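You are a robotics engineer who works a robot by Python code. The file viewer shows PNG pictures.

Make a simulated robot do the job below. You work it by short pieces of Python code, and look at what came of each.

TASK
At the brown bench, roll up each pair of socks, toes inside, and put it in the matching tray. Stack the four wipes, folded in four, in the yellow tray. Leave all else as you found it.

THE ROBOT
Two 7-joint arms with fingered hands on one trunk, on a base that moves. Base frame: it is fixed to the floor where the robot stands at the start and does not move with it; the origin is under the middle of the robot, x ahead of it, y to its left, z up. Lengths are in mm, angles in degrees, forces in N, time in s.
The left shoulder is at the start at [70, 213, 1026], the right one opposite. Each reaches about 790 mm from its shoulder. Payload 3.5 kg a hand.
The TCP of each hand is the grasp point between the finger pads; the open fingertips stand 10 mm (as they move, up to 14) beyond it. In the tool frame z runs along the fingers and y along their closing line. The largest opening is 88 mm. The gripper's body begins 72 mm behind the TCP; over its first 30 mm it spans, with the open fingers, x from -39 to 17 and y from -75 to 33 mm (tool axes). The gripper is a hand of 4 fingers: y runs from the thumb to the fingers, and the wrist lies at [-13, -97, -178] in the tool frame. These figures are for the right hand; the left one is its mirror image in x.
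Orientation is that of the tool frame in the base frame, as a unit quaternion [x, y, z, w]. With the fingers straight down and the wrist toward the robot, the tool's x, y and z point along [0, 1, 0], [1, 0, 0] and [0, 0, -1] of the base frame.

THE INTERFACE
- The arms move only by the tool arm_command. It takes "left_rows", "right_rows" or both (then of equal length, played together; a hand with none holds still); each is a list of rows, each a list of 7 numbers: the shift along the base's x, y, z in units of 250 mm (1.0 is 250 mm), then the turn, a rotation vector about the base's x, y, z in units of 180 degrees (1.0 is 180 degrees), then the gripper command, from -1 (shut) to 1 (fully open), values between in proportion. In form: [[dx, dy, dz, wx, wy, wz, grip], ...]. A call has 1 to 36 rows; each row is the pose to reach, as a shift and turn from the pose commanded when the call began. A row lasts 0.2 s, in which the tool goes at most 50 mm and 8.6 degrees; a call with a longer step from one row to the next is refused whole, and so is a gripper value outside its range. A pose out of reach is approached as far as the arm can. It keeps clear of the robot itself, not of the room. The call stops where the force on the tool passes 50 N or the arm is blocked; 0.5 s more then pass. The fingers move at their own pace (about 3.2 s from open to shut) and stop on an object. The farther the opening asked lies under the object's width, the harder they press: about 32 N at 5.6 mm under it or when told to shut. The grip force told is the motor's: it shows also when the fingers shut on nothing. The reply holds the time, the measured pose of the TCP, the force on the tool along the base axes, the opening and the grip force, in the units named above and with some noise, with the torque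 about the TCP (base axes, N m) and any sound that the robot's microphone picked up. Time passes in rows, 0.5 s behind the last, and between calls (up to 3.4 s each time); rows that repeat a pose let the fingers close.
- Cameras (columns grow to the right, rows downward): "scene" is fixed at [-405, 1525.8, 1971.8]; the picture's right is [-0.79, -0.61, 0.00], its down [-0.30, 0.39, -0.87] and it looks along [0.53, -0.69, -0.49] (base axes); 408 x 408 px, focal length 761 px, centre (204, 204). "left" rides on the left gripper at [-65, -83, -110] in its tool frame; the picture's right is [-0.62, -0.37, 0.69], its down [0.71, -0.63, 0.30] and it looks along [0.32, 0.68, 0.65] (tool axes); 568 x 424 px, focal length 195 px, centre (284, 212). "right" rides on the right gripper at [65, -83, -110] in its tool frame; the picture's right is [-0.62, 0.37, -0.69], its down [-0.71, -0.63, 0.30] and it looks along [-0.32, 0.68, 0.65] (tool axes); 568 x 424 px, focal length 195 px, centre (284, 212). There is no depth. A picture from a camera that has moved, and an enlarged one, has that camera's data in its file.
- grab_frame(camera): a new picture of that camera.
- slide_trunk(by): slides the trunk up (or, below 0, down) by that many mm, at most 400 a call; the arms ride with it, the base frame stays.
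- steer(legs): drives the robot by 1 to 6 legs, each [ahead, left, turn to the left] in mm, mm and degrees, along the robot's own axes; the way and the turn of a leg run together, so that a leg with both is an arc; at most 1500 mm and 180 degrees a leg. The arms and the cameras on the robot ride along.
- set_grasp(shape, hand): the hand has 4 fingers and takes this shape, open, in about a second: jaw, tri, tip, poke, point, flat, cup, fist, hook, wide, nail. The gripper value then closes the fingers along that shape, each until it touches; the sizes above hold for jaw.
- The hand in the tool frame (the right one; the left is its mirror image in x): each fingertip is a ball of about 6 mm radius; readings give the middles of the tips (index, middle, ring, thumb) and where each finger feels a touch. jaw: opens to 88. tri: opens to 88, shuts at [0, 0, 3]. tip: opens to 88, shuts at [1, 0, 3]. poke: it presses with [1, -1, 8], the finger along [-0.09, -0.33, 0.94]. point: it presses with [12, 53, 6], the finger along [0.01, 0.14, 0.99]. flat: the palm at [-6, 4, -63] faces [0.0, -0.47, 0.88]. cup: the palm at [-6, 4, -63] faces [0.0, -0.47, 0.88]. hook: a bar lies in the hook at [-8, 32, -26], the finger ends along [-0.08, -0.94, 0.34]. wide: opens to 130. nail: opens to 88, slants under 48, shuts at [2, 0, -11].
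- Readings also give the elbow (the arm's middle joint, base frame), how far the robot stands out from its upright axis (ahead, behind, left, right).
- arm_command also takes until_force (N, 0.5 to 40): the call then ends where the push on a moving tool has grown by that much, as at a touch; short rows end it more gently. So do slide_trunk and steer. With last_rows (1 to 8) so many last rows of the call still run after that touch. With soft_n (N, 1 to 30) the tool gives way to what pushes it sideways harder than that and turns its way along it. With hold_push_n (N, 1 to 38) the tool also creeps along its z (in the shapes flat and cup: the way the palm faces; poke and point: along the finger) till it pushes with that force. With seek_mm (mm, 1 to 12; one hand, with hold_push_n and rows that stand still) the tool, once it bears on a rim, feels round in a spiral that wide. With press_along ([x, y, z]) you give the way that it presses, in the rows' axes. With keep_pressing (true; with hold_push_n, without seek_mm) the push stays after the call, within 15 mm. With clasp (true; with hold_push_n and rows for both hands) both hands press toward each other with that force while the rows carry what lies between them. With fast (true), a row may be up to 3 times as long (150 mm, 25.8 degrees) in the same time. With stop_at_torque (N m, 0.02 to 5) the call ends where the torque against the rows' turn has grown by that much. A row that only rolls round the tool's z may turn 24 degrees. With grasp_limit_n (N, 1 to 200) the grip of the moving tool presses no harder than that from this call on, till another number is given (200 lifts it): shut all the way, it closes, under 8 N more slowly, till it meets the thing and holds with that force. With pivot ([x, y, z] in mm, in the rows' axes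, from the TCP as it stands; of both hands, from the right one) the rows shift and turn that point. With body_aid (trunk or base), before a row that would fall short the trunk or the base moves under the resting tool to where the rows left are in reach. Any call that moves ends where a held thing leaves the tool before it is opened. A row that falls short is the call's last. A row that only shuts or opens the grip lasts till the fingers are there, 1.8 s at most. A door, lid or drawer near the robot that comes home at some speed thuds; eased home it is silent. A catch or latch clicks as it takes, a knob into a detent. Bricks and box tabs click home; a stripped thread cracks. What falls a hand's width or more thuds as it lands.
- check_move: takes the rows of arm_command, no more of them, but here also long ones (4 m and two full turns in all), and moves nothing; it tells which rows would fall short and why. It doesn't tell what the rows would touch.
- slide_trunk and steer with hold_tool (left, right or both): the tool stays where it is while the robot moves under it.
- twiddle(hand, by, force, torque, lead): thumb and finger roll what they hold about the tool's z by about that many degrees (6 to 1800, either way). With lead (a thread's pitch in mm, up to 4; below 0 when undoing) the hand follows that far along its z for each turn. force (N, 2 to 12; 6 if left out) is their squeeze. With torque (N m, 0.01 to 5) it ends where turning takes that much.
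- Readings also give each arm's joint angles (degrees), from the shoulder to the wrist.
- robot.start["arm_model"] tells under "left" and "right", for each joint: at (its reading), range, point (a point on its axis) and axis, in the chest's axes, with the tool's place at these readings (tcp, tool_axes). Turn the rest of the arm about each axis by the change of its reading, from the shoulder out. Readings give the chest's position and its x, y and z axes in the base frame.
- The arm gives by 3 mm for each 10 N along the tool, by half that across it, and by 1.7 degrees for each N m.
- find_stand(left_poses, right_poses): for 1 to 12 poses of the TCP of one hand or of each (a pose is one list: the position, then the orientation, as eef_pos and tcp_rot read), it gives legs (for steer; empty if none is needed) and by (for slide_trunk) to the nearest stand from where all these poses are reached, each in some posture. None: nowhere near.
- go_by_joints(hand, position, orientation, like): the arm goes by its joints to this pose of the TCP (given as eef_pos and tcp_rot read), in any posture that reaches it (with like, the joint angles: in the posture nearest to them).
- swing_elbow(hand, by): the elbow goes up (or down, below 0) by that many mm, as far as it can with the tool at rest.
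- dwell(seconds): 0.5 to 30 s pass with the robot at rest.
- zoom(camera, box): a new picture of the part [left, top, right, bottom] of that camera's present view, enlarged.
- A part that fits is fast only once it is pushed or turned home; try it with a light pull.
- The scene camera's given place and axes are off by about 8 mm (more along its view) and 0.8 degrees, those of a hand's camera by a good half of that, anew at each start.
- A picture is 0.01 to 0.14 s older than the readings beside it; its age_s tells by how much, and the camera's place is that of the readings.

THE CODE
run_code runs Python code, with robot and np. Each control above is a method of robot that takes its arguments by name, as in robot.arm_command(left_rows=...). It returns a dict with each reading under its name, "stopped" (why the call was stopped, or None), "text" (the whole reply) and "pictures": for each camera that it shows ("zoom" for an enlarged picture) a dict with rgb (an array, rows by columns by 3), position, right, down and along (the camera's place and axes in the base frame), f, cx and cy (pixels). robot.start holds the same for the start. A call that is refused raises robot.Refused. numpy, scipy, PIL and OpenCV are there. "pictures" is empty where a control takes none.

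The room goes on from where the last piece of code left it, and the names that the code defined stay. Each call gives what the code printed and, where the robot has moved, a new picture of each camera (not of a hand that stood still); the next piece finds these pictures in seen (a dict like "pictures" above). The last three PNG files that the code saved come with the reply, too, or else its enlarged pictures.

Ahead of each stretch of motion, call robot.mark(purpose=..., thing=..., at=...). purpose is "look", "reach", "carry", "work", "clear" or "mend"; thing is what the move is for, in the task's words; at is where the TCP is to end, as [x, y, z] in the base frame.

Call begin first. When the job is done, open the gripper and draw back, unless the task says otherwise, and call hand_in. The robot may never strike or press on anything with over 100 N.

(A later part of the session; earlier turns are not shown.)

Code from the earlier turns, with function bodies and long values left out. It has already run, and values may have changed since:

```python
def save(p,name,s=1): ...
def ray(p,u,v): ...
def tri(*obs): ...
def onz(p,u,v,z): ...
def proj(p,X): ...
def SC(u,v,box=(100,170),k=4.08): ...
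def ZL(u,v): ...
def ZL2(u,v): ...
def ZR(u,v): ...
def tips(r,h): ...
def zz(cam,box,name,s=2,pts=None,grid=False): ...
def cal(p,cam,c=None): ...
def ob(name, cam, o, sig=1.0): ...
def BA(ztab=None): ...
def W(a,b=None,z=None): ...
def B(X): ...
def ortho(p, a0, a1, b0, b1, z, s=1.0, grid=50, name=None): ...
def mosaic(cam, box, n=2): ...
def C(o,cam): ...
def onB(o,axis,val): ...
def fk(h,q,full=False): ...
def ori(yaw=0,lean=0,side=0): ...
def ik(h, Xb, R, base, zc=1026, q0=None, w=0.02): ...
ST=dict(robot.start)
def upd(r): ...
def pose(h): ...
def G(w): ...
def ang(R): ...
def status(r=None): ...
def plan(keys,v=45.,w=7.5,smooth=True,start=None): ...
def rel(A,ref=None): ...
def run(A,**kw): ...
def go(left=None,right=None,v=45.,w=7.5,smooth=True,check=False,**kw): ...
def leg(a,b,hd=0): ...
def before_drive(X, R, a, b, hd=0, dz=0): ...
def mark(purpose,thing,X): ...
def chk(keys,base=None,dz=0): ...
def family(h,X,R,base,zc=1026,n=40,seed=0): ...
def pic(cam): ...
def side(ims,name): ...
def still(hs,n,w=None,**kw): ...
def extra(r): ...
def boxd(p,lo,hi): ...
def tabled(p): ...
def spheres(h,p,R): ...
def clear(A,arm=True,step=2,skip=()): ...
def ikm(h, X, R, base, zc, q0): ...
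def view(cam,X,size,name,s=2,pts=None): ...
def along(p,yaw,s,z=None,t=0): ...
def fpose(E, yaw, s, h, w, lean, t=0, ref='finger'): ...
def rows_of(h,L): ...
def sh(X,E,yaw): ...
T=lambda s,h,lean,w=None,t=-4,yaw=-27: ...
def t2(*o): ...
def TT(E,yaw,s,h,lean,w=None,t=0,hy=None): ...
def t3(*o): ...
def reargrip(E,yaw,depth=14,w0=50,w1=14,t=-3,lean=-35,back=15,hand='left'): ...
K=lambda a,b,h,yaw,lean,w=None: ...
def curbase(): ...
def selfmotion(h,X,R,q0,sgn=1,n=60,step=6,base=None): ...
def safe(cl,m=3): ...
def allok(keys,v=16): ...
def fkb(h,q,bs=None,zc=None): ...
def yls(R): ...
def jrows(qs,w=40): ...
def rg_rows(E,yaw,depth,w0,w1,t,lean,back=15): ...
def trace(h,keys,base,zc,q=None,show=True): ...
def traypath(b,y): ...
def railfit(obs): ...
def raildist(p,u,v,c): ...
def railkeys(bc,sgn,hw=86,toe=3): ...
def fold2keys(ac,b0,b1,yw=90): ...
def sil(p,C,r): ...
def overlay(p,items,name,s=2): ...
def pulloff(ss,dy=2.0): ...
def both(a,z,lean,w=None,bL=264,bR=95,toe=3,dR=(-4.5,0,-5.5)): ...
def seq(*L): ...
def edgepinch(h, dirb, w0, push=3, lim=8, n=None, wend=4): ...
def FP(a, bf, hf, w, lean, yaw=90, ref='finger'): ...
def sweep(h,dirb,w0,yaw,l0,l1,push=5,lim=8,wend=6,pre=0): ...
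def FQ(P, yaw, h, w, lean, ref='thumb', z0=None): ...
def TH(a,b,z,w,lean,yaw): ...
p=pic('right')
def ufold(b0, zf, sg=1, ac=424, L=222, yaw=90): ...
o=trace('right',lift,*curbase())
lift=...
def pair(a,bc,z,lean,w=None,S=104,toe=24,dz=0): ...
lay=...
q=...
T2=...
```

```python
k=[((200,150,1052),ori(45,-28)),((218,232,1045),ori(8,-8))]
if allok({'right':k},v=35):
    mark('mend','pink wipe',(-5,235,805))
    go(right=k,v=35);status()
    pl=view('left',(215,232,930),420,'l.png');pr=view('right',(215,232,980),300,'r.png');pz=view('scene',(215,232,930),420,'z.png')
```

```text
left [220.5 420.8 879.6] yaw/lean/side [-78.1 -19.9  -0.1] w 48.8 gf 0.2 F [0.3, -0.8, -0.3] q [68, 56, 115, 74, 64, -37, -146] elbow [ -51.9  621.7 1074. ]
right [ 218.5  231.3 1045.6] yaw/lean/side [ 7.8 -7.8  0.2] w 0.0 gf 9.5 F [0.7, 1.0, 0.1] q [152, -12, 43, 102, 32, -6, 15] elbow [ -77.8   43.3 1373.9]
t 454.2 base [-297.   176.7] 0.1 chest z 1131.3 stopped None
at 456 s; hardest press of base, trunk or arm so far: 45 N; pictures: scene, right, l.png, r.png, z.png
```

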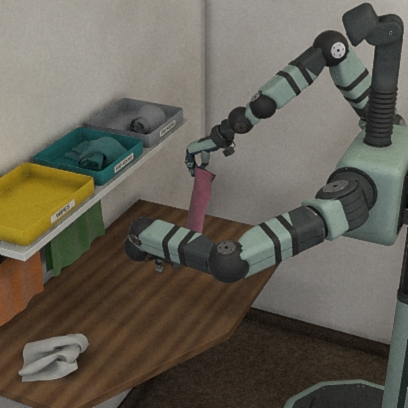

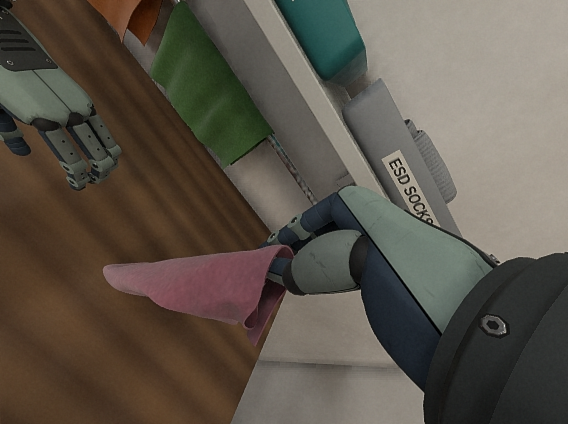

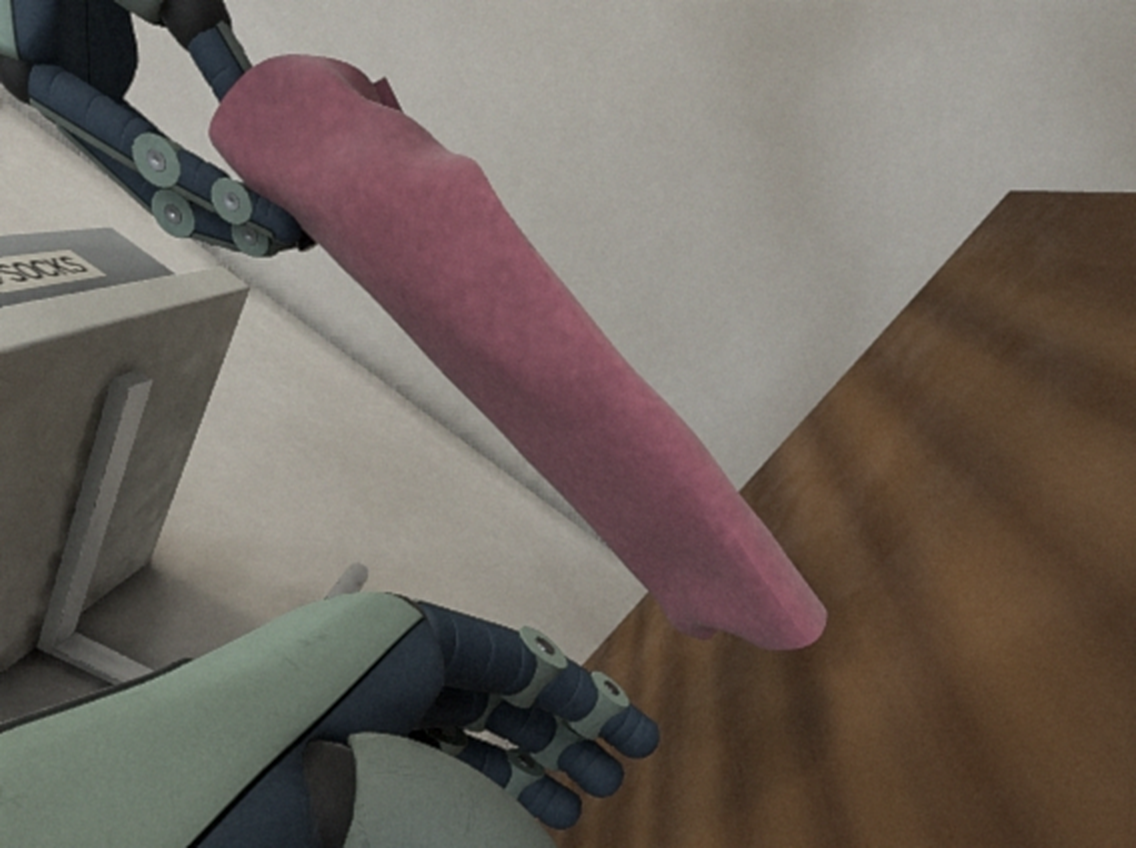

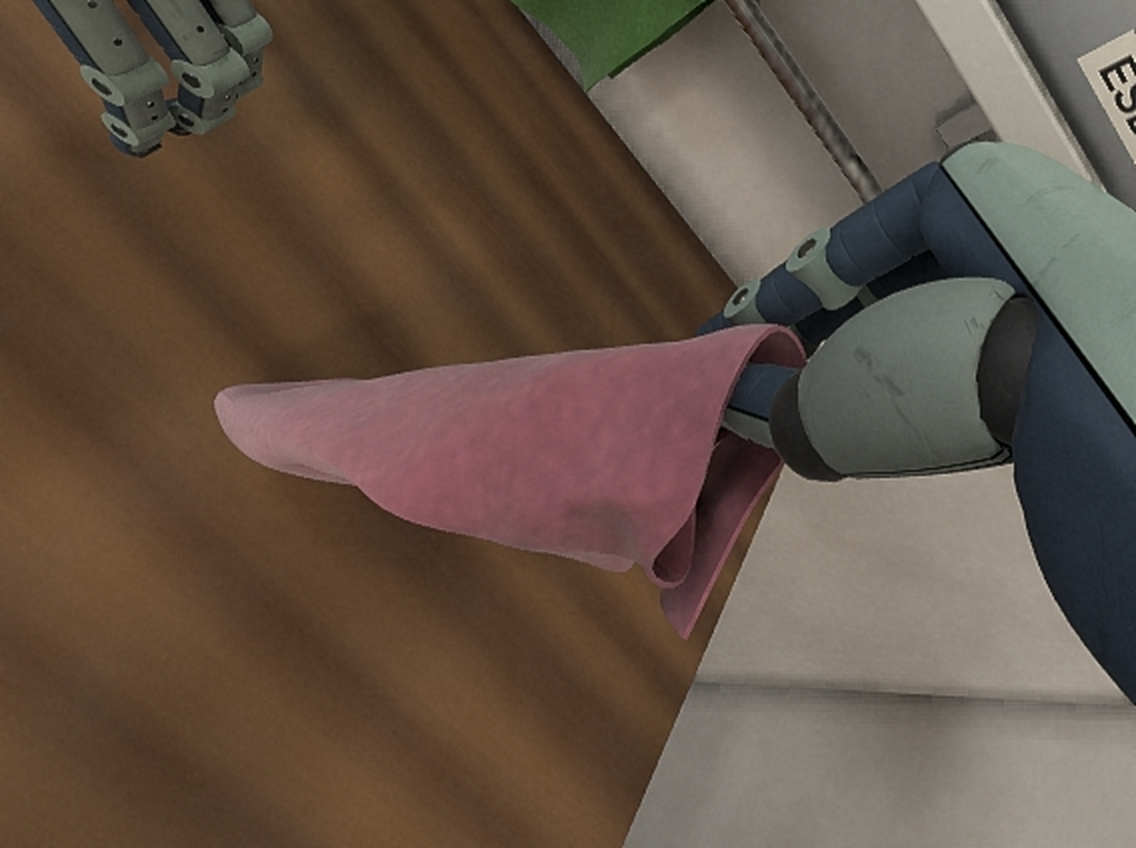

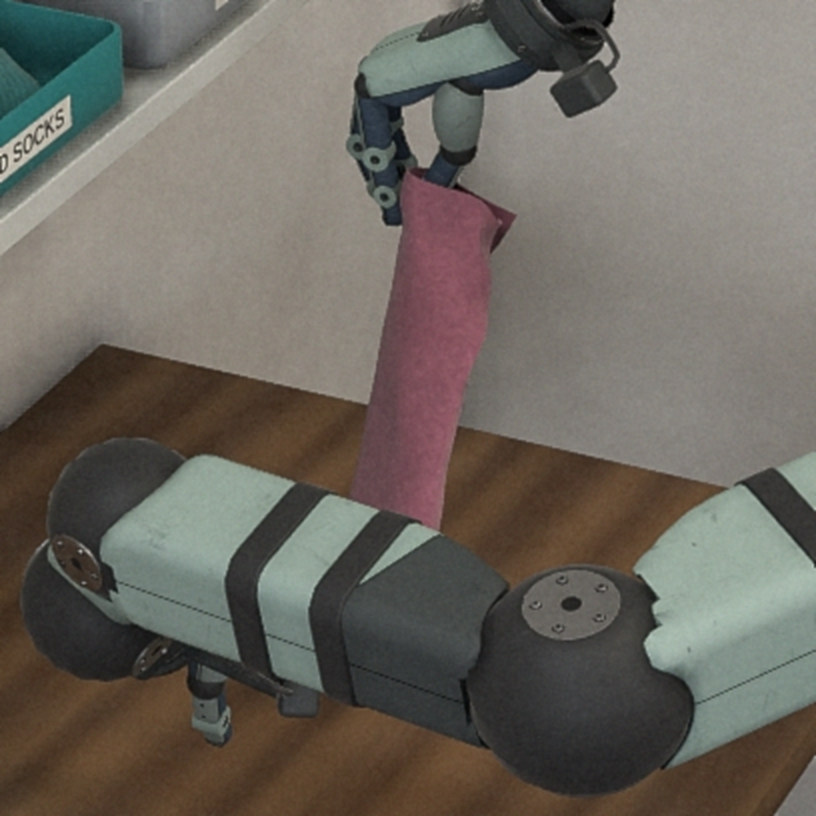

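```python
print(t3((pl,815,625),(pr,215,403)))
fl=[((-15,250,1000),ori(6,-10)),((-15,245,960),ori(5,-8)),((30,245,945),ori(4,-4)),((90,245,893),ori(3,2)),((150,245,840),ori(2,10)),((197,245,801),ori(2,18))]
print(chk({'right':fl+[((220,245,806),ori(2,18)),((215,235,850),ori(5,5))]},base=(-440,262,0)))
G2=seq(pair(-45,245,800,-32),pair(5,245,790,-35),pair(60,245,900,-38))
print(chk({'right':[((190,225,860),ori(8,0)),((100,200,860),ori(18,-18))]+G2['right'],'left':[((100,420,880),ori(-55,-25)),((40,350,860),ori(-35,-28))]+G2['left']},base=(-440,262,0)))
print(chk({'right':[((190,225,860),ori(8,0)),((100,200,860),ori(18,-18))]+G2['right'],'left':[((100,420,880),ori(-55,-25)),((40,350,860),ori(-35,-28))]+G2['left']},base=(-475,255,0)))
print(chk({'right':fl+[((220,245,806),ori(2,18)),((215,235,850),ori(5,5))]},base=(-475,255,0)))
```

```text
(array([197.8, 302.5, 825.2]), [3.4, 3.4])
right hand would fall short: row 7 (row 7: the arm is stretched; short by 6.0 mm and 0.0 degrees; another posture of the arm reaches the last pose; with body_aid the robot looks for a place from which the rows are in reach)
every row is in reach
every row is in reach
right hand would fall short: row 6, 7, 8 (row 6: the arm is stretched; short by 15.0 mm and 2.0 degrees; another posture of the arm reaches the last pose; with body_aid the robot looks for a place from which the rows are in reach)
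at 456 s; hardest press of base, trunk or arm so far: 45 N; pictures: scene
```

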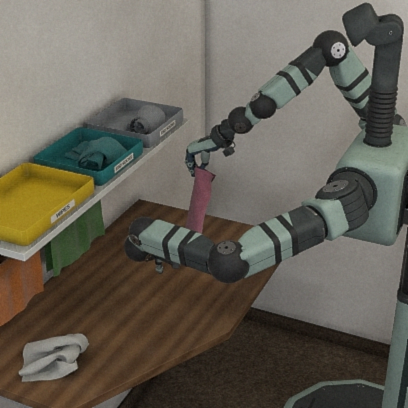

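```python
mark('mend','pink wipe',(197,245,801))
r=upd(robot.steer(legs=[leg(-442,258,0)]));status()
fl=[((0,262,1010),ori(6,-10)),((-12,248,965),ori(5,-8)),((30,245,945),ori(4,-4)),((90,245,893),ori(3,0)),((150,245,840),ori(2,5)),((194,245,802),ori(2,10))]
if allok({'right':fl},v=22):
    go(right=fl,v=[35,25,22,22,20,14]);status()
    pl=view('left',(90,245,790),380,'l.png');pr=view('right',(100,245,790),420,'r.png');pz=view('scene',(90,245,790),380,'z.png')
```

```text
left [ 74.4 500.6 879.1] yaw/lean/side [-78.3 -19.9  -0. ] w 48.8 gf 0.1 F [0.1, -0.5, -0.1] q [68, 56, 115, 74, 64, -37, -146] elbow [-198.   702.4 1074. ]
right [  71.5  311.  1045. ] yaw/lean/side [ 7.7 -7.8  0.2] w 0.0 gf 10.3 F [0.9, 1.0, 0.1] q [152, -12, 43, 102, 32, -6, 15] elbow [-224.9  124.3 1374.1]
t 457.8 base [-448.6  257.7] -0.1 chest z 1131.5 stopped None
left [ 74.4 500.7 879.3] yaw/lean/side [-78.3 -19.9   0.1] w 48.8 gf 0.1 F [0.1, -0.8, -0.3] q [68, 56, 115, 74, 64, -37, -146] elbow [-199.4  702.8 1073.9]
right [194.  245.8 802. ] yaw/lean/side [ 2.  10.1 -0.2] w 0.0 gf 10.3 F [0.6, 0.0, 0.4] q [101, -16, 20, 50, 24, -20, -2] elbow [ -95.1  134.8 1158.1]
t 462.7 base [-448.6  257.7] -0.1 chest z 1131.5 stopped None
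at 463 s; hardest press of base, trunk or arm so far: 45 N; pictures: scene, right, left, l.png, r.png, z.png
```

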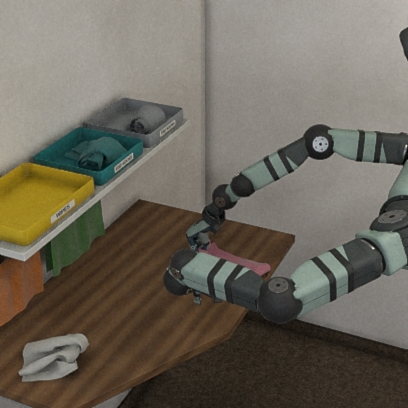

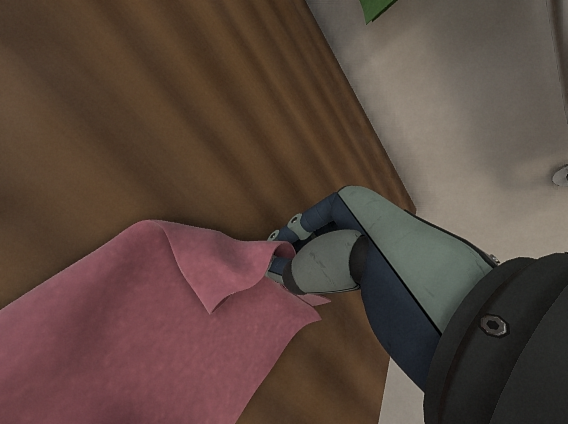

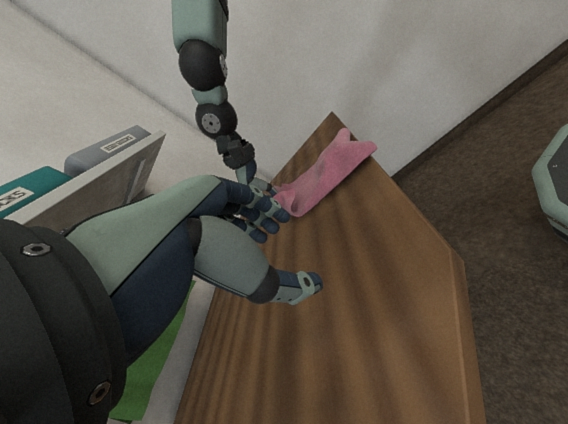

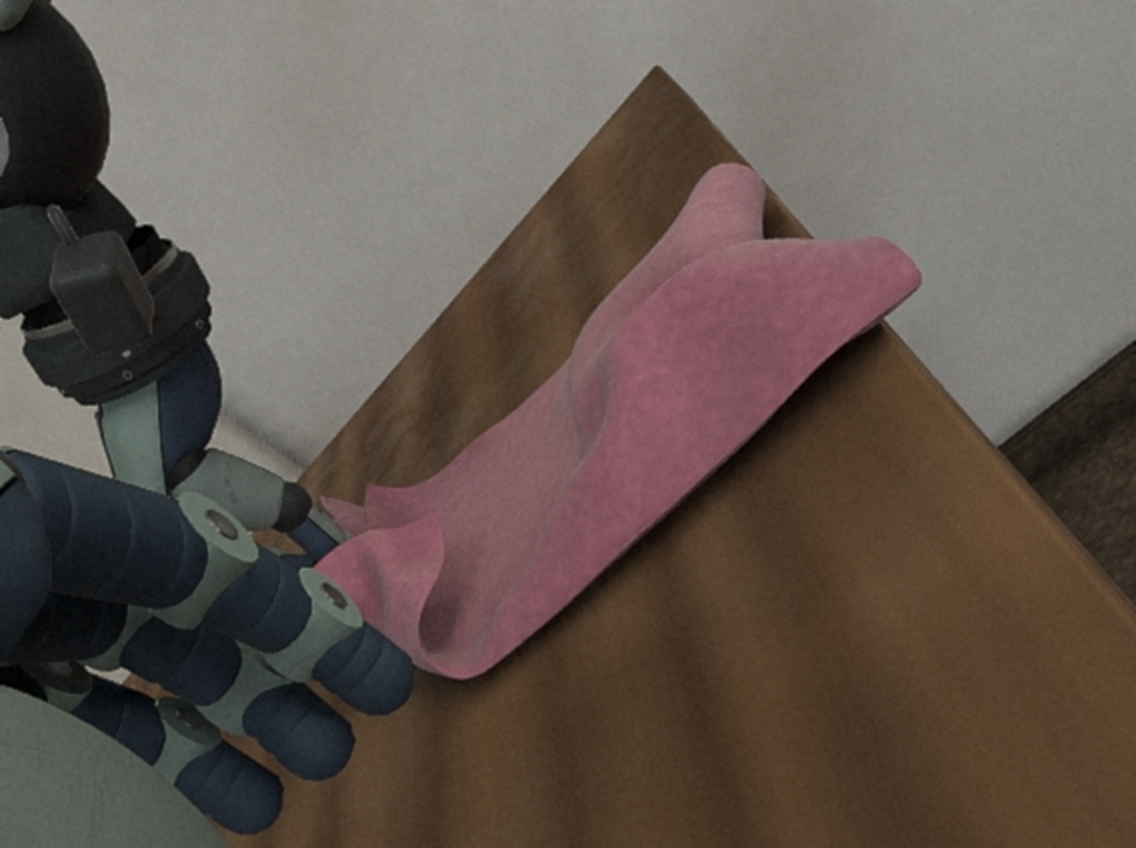

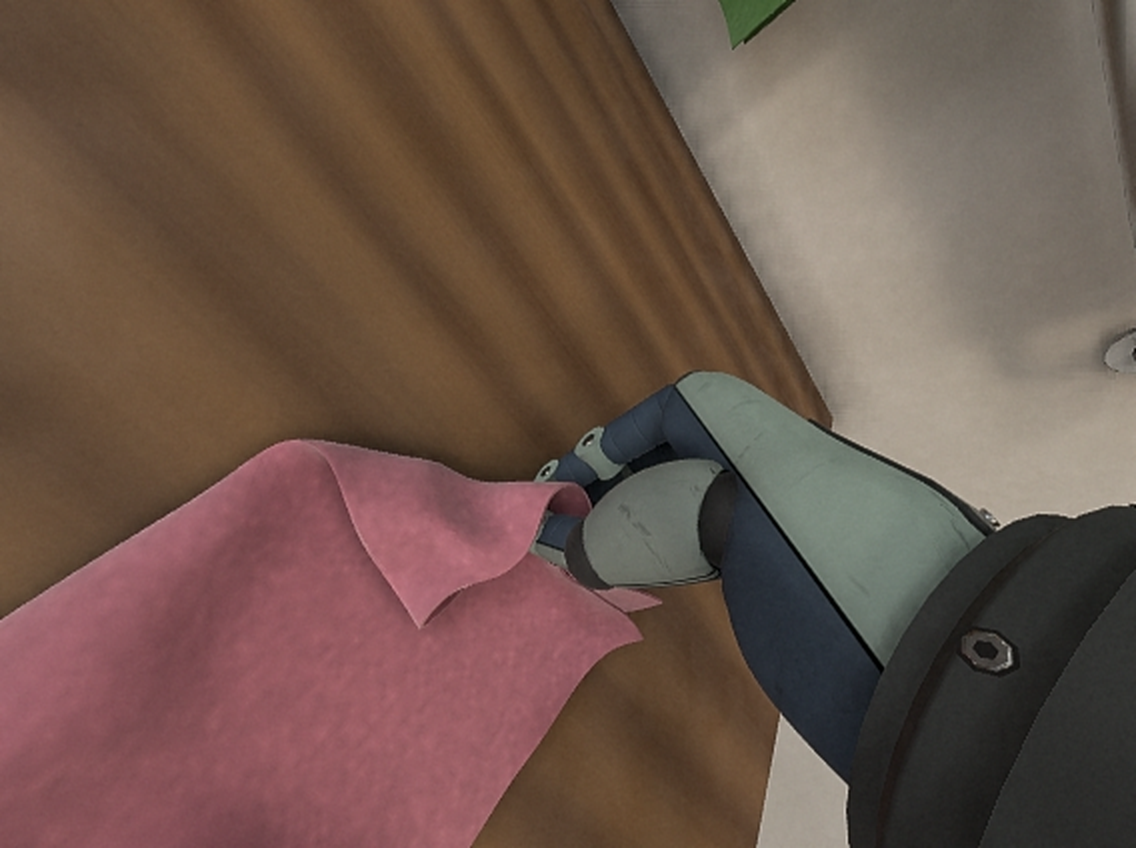

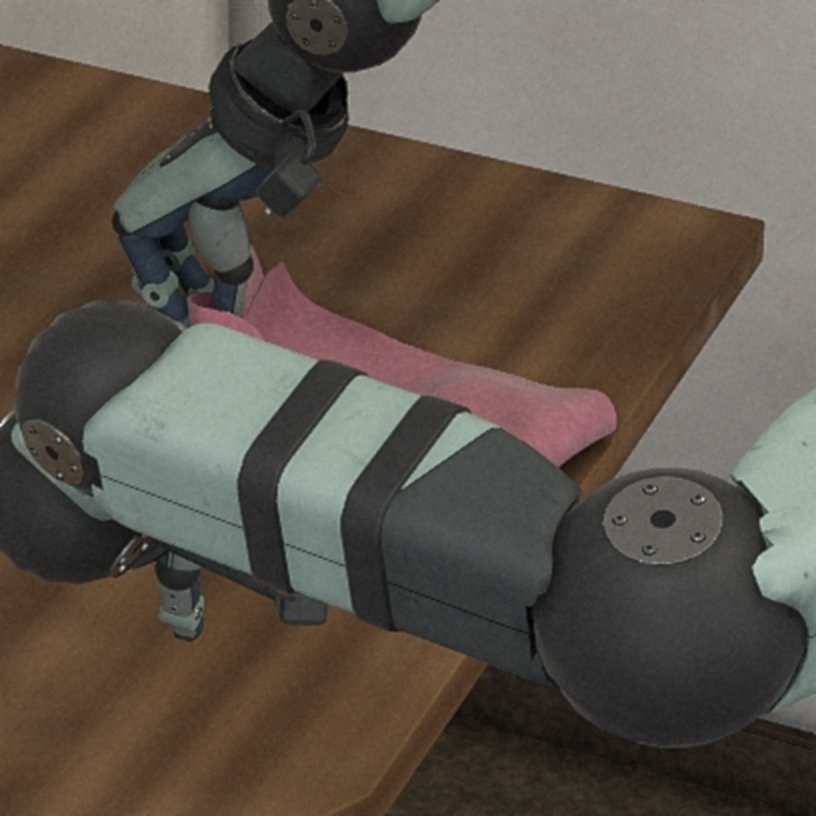

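```python
print('right near',t3((pl,755,172),(pz,612,400)))
print([onB((pl,u/2,v/2),2,z).tolist() for u,v,z in[(920,280,790),(885,318,783),(770,238,783),(600,580,783),(480,678,786)]])
print('bench edge',[onB((pl,u/2,v/2),2,781).tolist() for u,v in[(657,67),(1000,447)]])
```

```text
right near (array([ -0.8, 214.3, 797.9]), [4.0, 4.0])
[[-14.9, 326.1, 790.0], [-3.5, 317.2, 783.0], [6.2, 234.0, 783.0], [98.5, 322.9, 783.0], [148.3, 325.0, 786.0]]
bench edge [[-0.4, 5.1, 781.0], [-3.8, 384.3, 781.0]]
at 463 s; hardest press of base, trunk or arm so far: 45 N; pictures: none, as the robot has not moved
```

```python
L=[((194-5*i,245.8,801),ori(2,10),0) for i in range(1,5)]
L+=[((174+2*i,245.8,801+0.5*i),ori(2,10),5.5*i) for i in range(1,5)]
run(rows_of('right',L))
mark('reach','pink wipe',(-50,205,810))
kr=[((200,244,806),ori(2,8),26),((205,238,840),ori(4,2),30),((110,205,880),ori(16,-16),36),((-45,195,825),ori(24,-30),40)]
kl=[((72,490,880),ori(-72,-21),46),((66,460,880),ori(-62,-22),44),((30,400,870),ori(-42,-26),42),((-45,320,825),ori(-24,-30),40)]
if allok({'right':kr,'left':kl},v=30):
    go(right=kr,left=kl,v=[10,18,40,35]);status()
    pl=view('left',(30,270,790),300,'l.png');pr=view('right',(30,250,790),300,'r.png');pz=view('scene',(90,260,790),340,'z.png')
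```

```text
left [-46.7 319.7 826.4] yaw/lean/side [-24.3 -29.7  -0. ] w 40.9 gf 0.2 F [0.0, -0.3, 0.0] q [11, 44, 111, 136, -42, 46, -165] elbow [-319.2  656.   906. ]
right [-46.3 194.1 825.9] yaw/lean/side [ 24.2 -30.3   0.4] w 38.5 gf 0.0 F [0.8, 1.7, 0.8] q [61, 40, 48, 134, -80, 50, -154] elbow [-175.3 -125.9  998.9]
t 470.1 base [-448.6  257.7] -0.1 chest z 1131.5 stopped None
at 470 s; hardest press of base, trunk or arm so far: 45 N; pictures: scene, right, left, l.png, r.png, z.png
```

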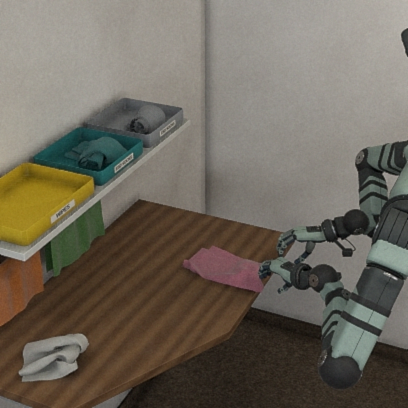

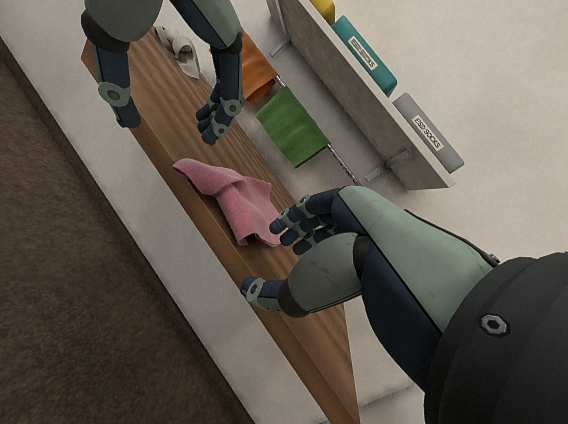

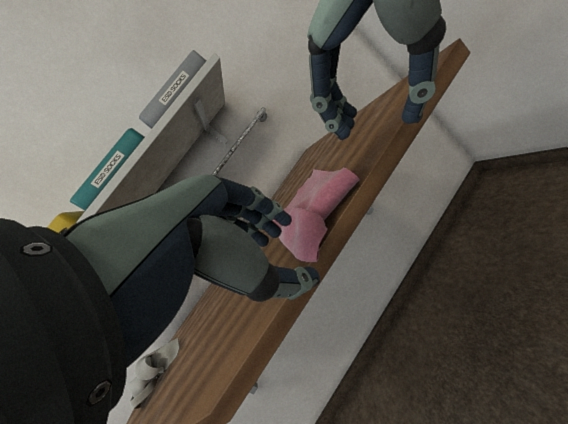

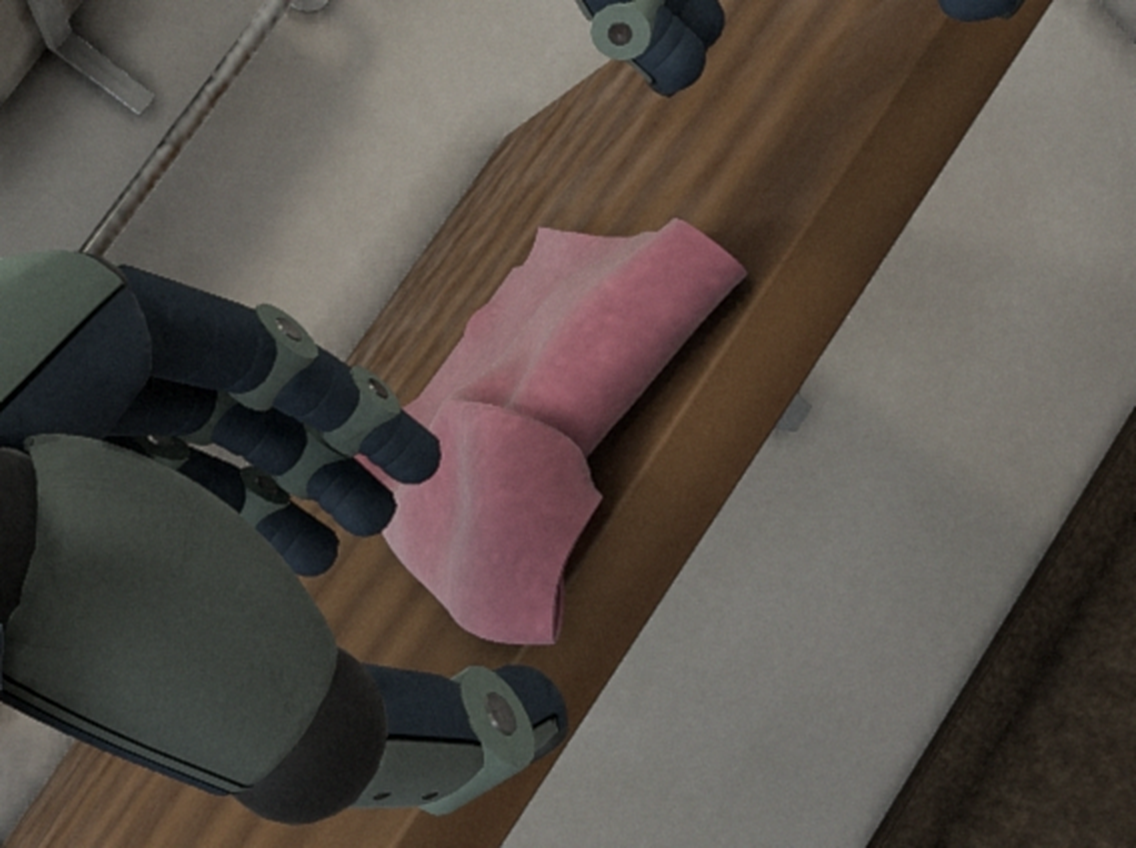

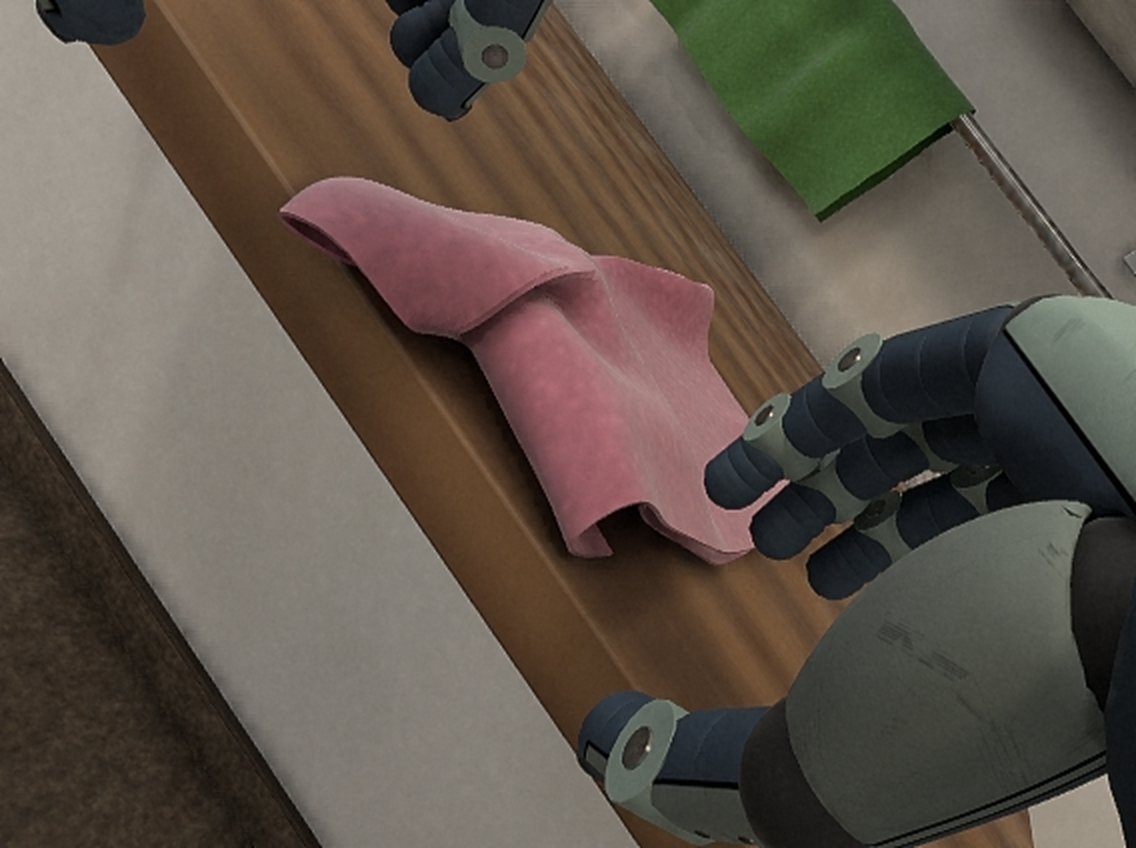

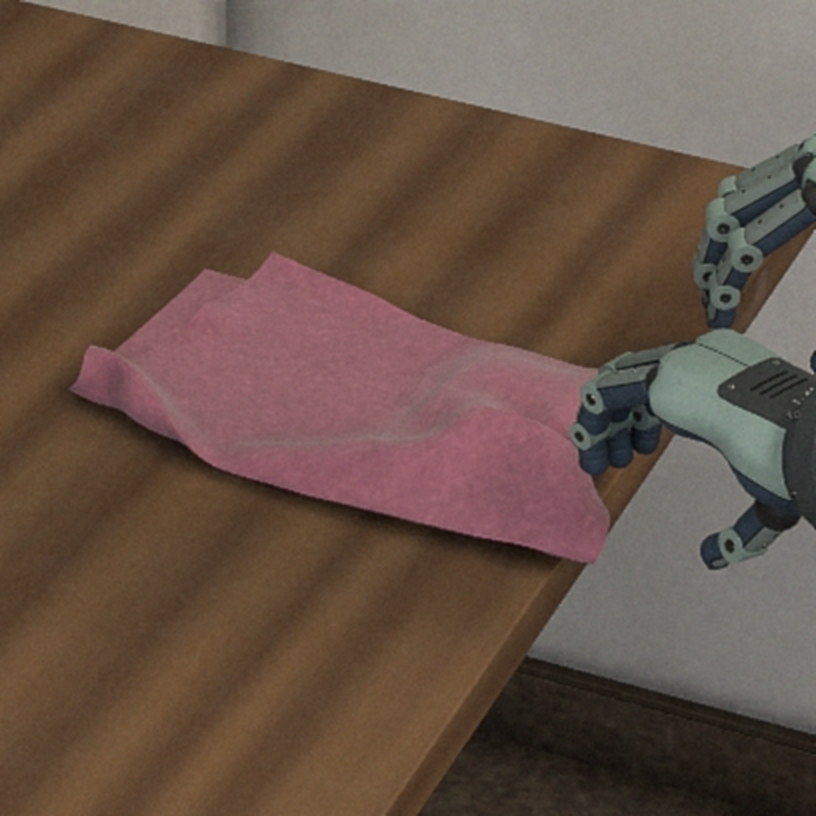

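```python
print('ridge corner',t3((pl,555,643),(pr,281,212)))
print('edge kink',t3((pl,601,496),(pr,412,329)))
print('tube right front',t3((pl,746,272),(pr,568,545)),'tube top',t3((pl,678,219),(pr,642,503)))
print('far corners',t3((pl,539,228),(pz,274,252)),onB((pz,205/2,270/2),2,783),onB((pz,70/2,388/2),2,790))
ortho(pz,-40,260,160,380,786,3,25,'o.png')
Lk=[TH(-40,312,772,40,-36,-20),TH(-12,308,772,38,-36,-20),TH(-8,308,788,24,-36,-20),TH(2,305,789,10,-36,-20)]
up=[((-10,312,850),ori(-20,-32)),((-25,320,880),ori(-20,-30))]
print(chk({'left':Lk+up}))
print(chk({'left':Lk+up},base=(-490,258,0)))
```

```text
ridge corner (array([-18. , 318.6, 785. ]), [0.6, 0.6])
edge kink (array([ -2.5, 285. , 786.9]), [0.9, 0.9])
tube right front (array([ -2.9, 221.3, 788.5]), [0.8, 0.8]) tube top (array([  3.7, 219.3, 807.2]), [1.3, 1.3])
far corners (array([193.7, 171.8, 789.4]), [0.8, 0.8]) [219.8 187.6 783. ] [227.7 304.5 790. ]
every row is in reach
every row is in reach
at 470 s; hardest press of base, trunk or arm so far: 45 N; pictures: scene, o.png
```

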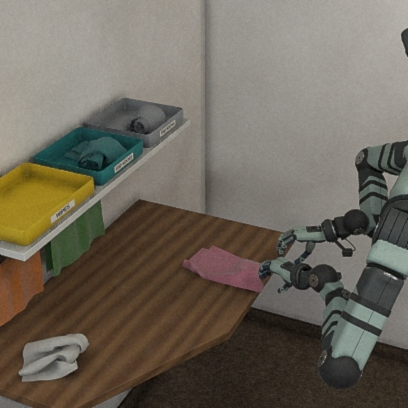

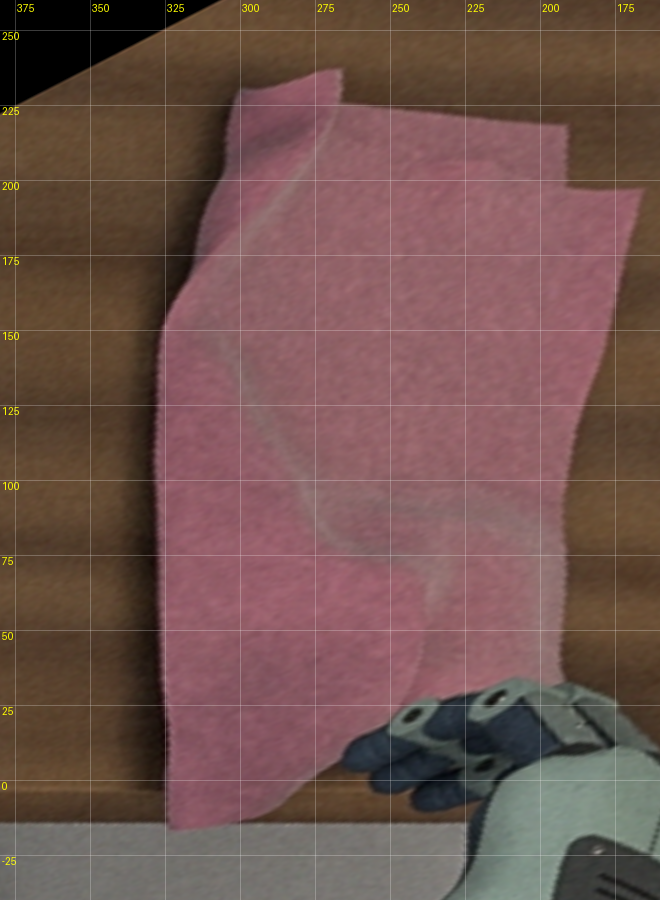

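```python
def FG(a,b,z,w,lean,yaw): return FQ((a,b),yaw,z,w,lean,'finger',z0=0)
Lk=[FG(-5,306,822,38,-33,-22),FG(9,304,806,36,-36,-20),FG(11,304,796,36,-36,-20),FG(11,304,792,34,-36,-20),FG(5,304,791.5,29,-36,-20),FG(-1,305,791.5,24,-36,-20)]+[FG(-2,305,792,w,-36,-20) for w in(18,13,8,4)]
Lk+=[(Lk[-1][0],Lk[-1][1],0)]*2
print(chk({'left':Lk}))
mark('reach','pink wipe',Lk[-1][0])
r=run(rows_of('left',Lk),grasp_limit_n=7,until_force=10);status();print(B(tips(ST,'left')))
pl=view('left',(0,290,790),200,'l.png');pr=view('right',(0,280,790),220,'r.png')
```

```text
every row is in reach
left [ -9.7 307.6 789.3] yaw/lean/side [-19.8 -36.1   0.1] w 0.0 gf 6.9 F [-1.0, -0.6, 1.2] q [11, 36, 110, 121, -46, 34, -164] elbow [-316.9  622.7  883. ]
right [-46.6 194.4 825.4] yaw/lean/side [ 24.2 -30.3   0.4] w 38.5 gf 0.0 F [0.7, 1.8, 0.7] q [61, 39, 48, 134, -80, 50, -154] elbow [-175.2 -125.3  997.8]
t 479.9 base [-448.6  257.7] -0.1 chest z 1131.2 stopped None
[[ -8.4 302.9 787.9]
 [ -4.4 315.7 786.1]
 [ -3.  329.8 788.4]
 [ -9.6 308.6 784.9]]
at 482 s; hardest press of base, trunk or arm so far: 45 N; pictures: scene, left, l.png, r.png
```

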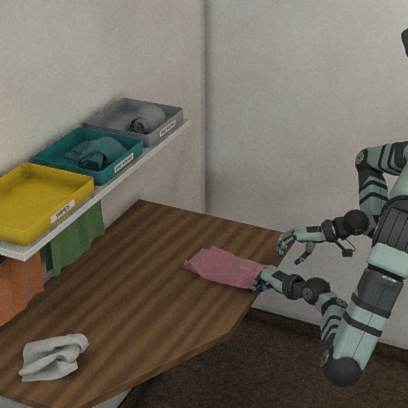

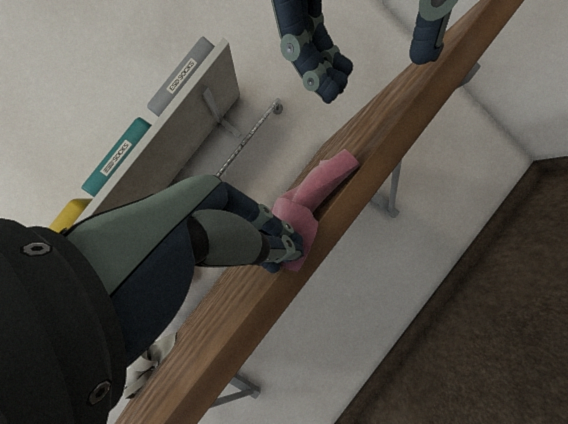

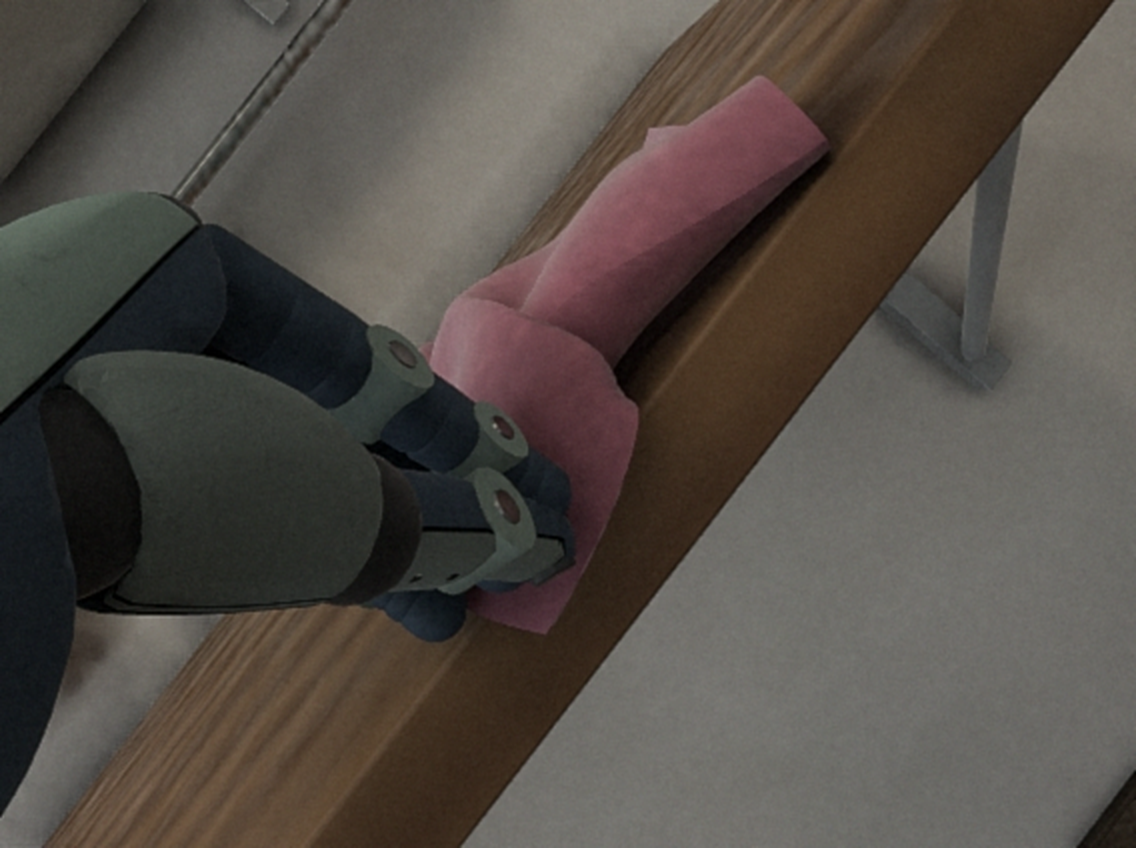

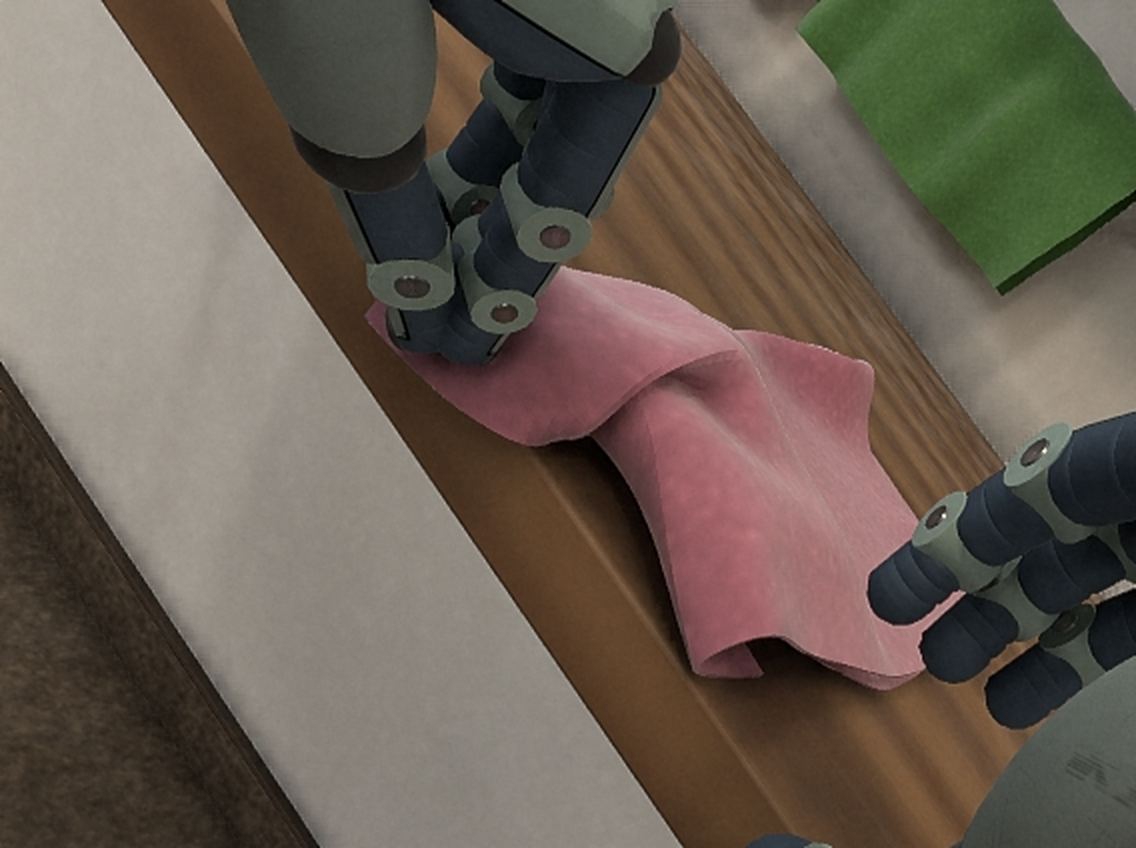

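```python
mark('mend','pink wipe',(-20,305,785))
Lk=[FG(-3,305,798,10,-36,-20),FG(-4,305,802,16,-38,-20),FG(-5,305,804,22,-40,-20),FG(-5,305,805,28,-42,-20),FG(-5,305,806,34,-42,-20),FG(-5,305,806,40,-42,-20),FG(-5,305,806,46,-42,-20),FG(-5,305,806,50,-42,-20)]
print(chk({'left':Lk}))
r=run(rows_of('left',Lk));status();print(B(tips(ST,'left')))
pl=view('left',(-5,295,785),200,'l.png');pr=view('right',(0,280,785),220,'r.png')
```

```text
every row is in reach
left [-28.9 314.1 786.1] yaw/lean/side [-19.5 -41.8  -0.3] w 26.5 gf 0.0 F [-0.4, -0.8, -0.1] q [7, 38, 107, 121, -51, 23, -166] elbow [-335.6  630.1  884.1]
right [-46.6 194.6 825.6] yaw/lean/side [ 24.2 -30.3   0.4] w 38.5 gf 0.2 F [0.8, 2.0, 0.7] q [61, 39, 48, 134, -80, 50, -154] elbow [-174.  -125.3  997.8]
t 484.4 base [-448.6  257.7] -0.1 chest z 1131.2 stopped None
[[-13.3 303.8 798.1]
 [ -8.8 317.1 797.5]
 [ -6.8 330.4 799.5]
 [-42.2 318.7 770.2]]
at 485 s; hardest press of base, trunk or arm so far: 45 N; pictures: scene, left, l.png, r.png
```

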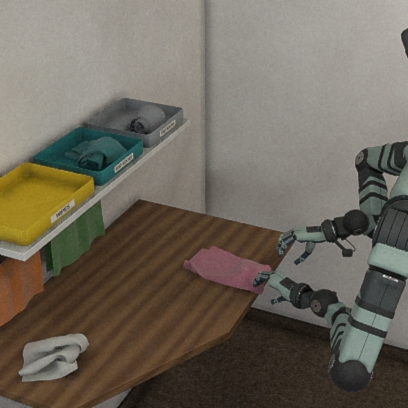

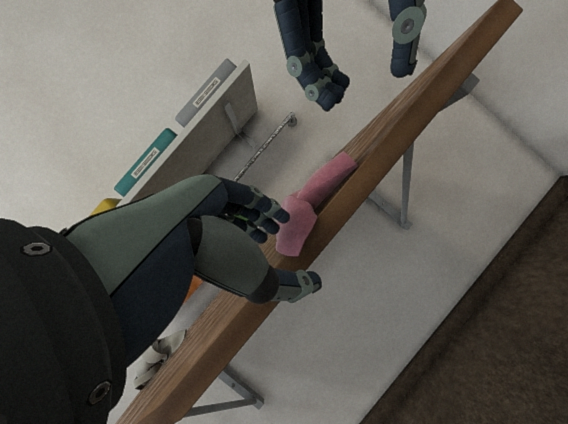

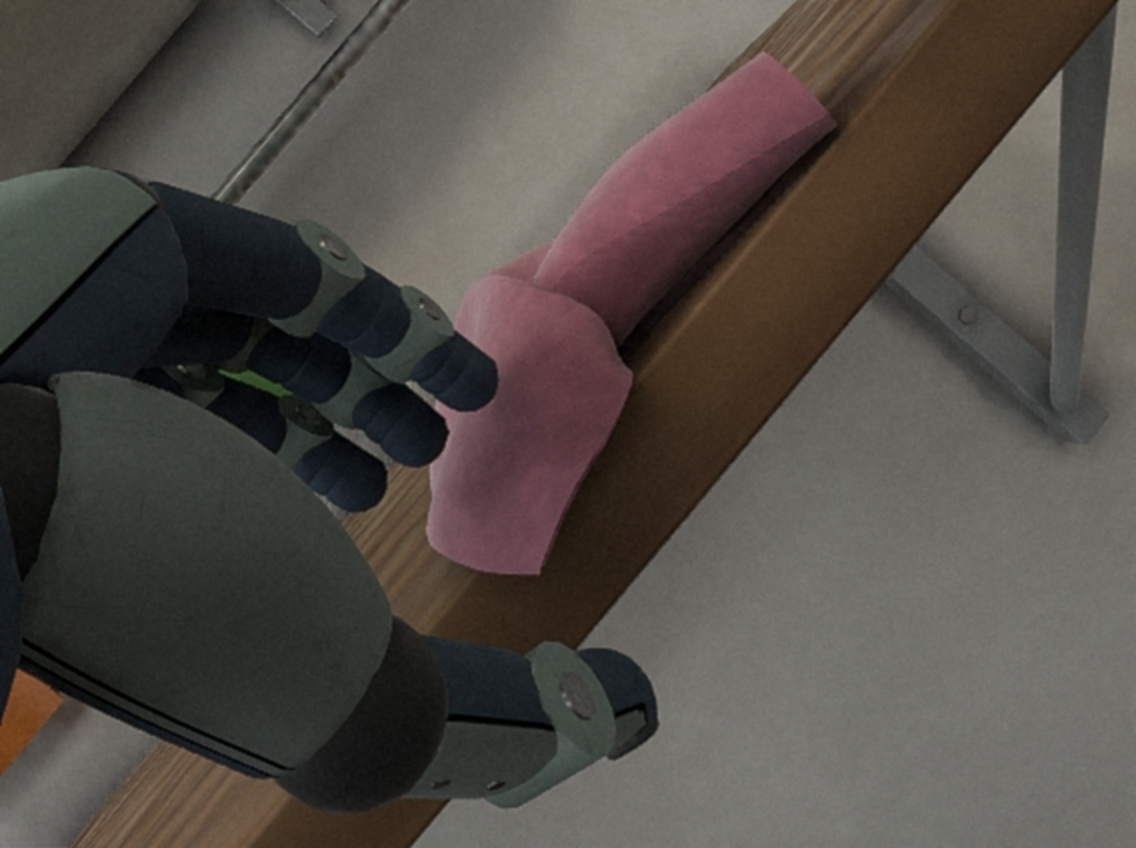

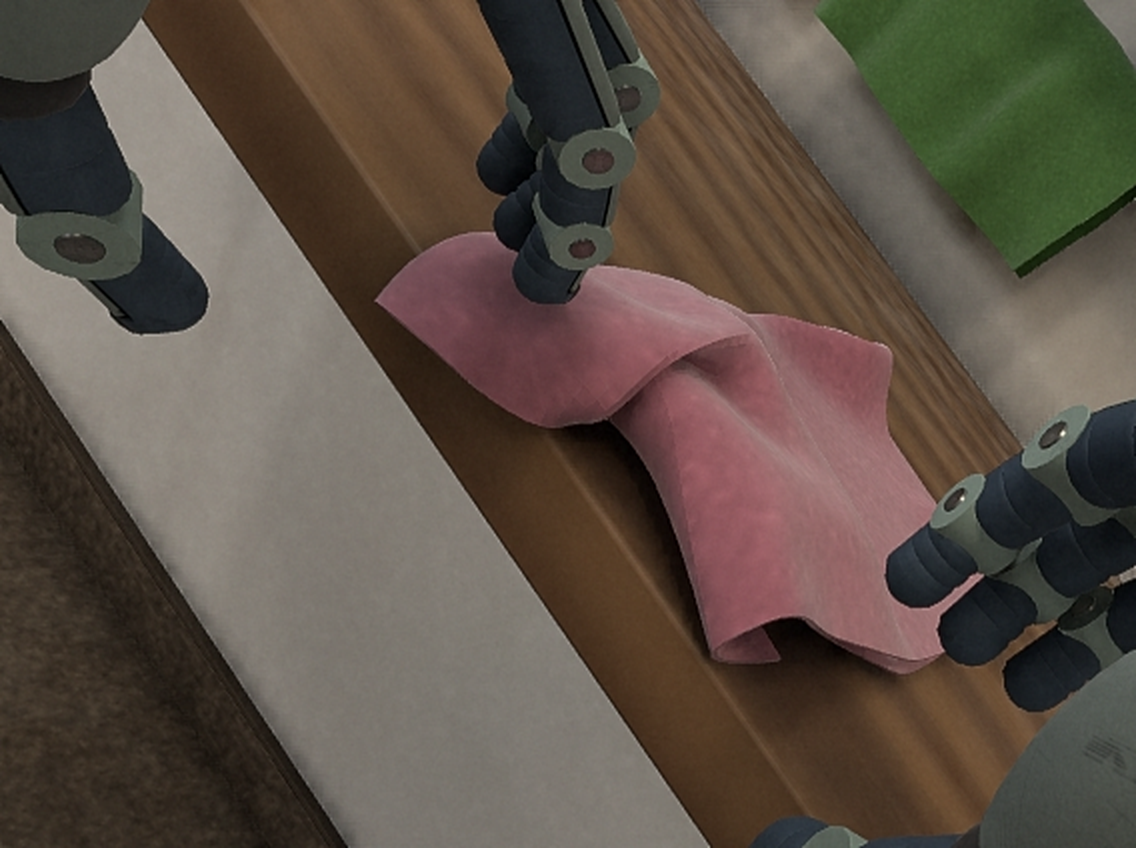

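```python
C=t3((pl,540,573),(pr,376,300));print(C,t3((pl,632,376),(pr,545,427)))
print('bench edge',onB((pr,420/2,250/2),2,780),onB((pl,440/2,610/2),2,781))
c=C[0]
bt=c[1]-11
Lk=[TH(-36,bt+7,760,50,-42,-20),TH(-24,bt+3,757,50,-42,-20),TH(-12,bt,758,48,-42,-20),TH(-11,bt,766,43,-42,-20),TH(-11,bt,774,38,-42,-20),TH(-11,bt,781,33,-42,-20),TH(-10,bt,787,28,-42,-20),TH(-8,bt-1,790,23,-42,-20),TH(-5,bt-2,791,18,-42,-20),TH(-4,bt-2,792,13,-42,-20),TH(-4,bt-2,792,8,-42,-20)]
Lk+=[(Lk[-1][0],Lk[-1][1],0)]*2
print(chk({'left':Lk}))
```

```text
(array([-18.8, 317.2, 776.2]), [0.0, 0.0]) (array([ -4.7, 281.4, 782.8]), [0.2, 0.2])
bench edge [ -1.3 330.5 780. ] [  1.  336.1 781. ]
every row is in reach
at 485 s; hardest press of base, trunk or arm so far: 45 N; pictures: scene
```

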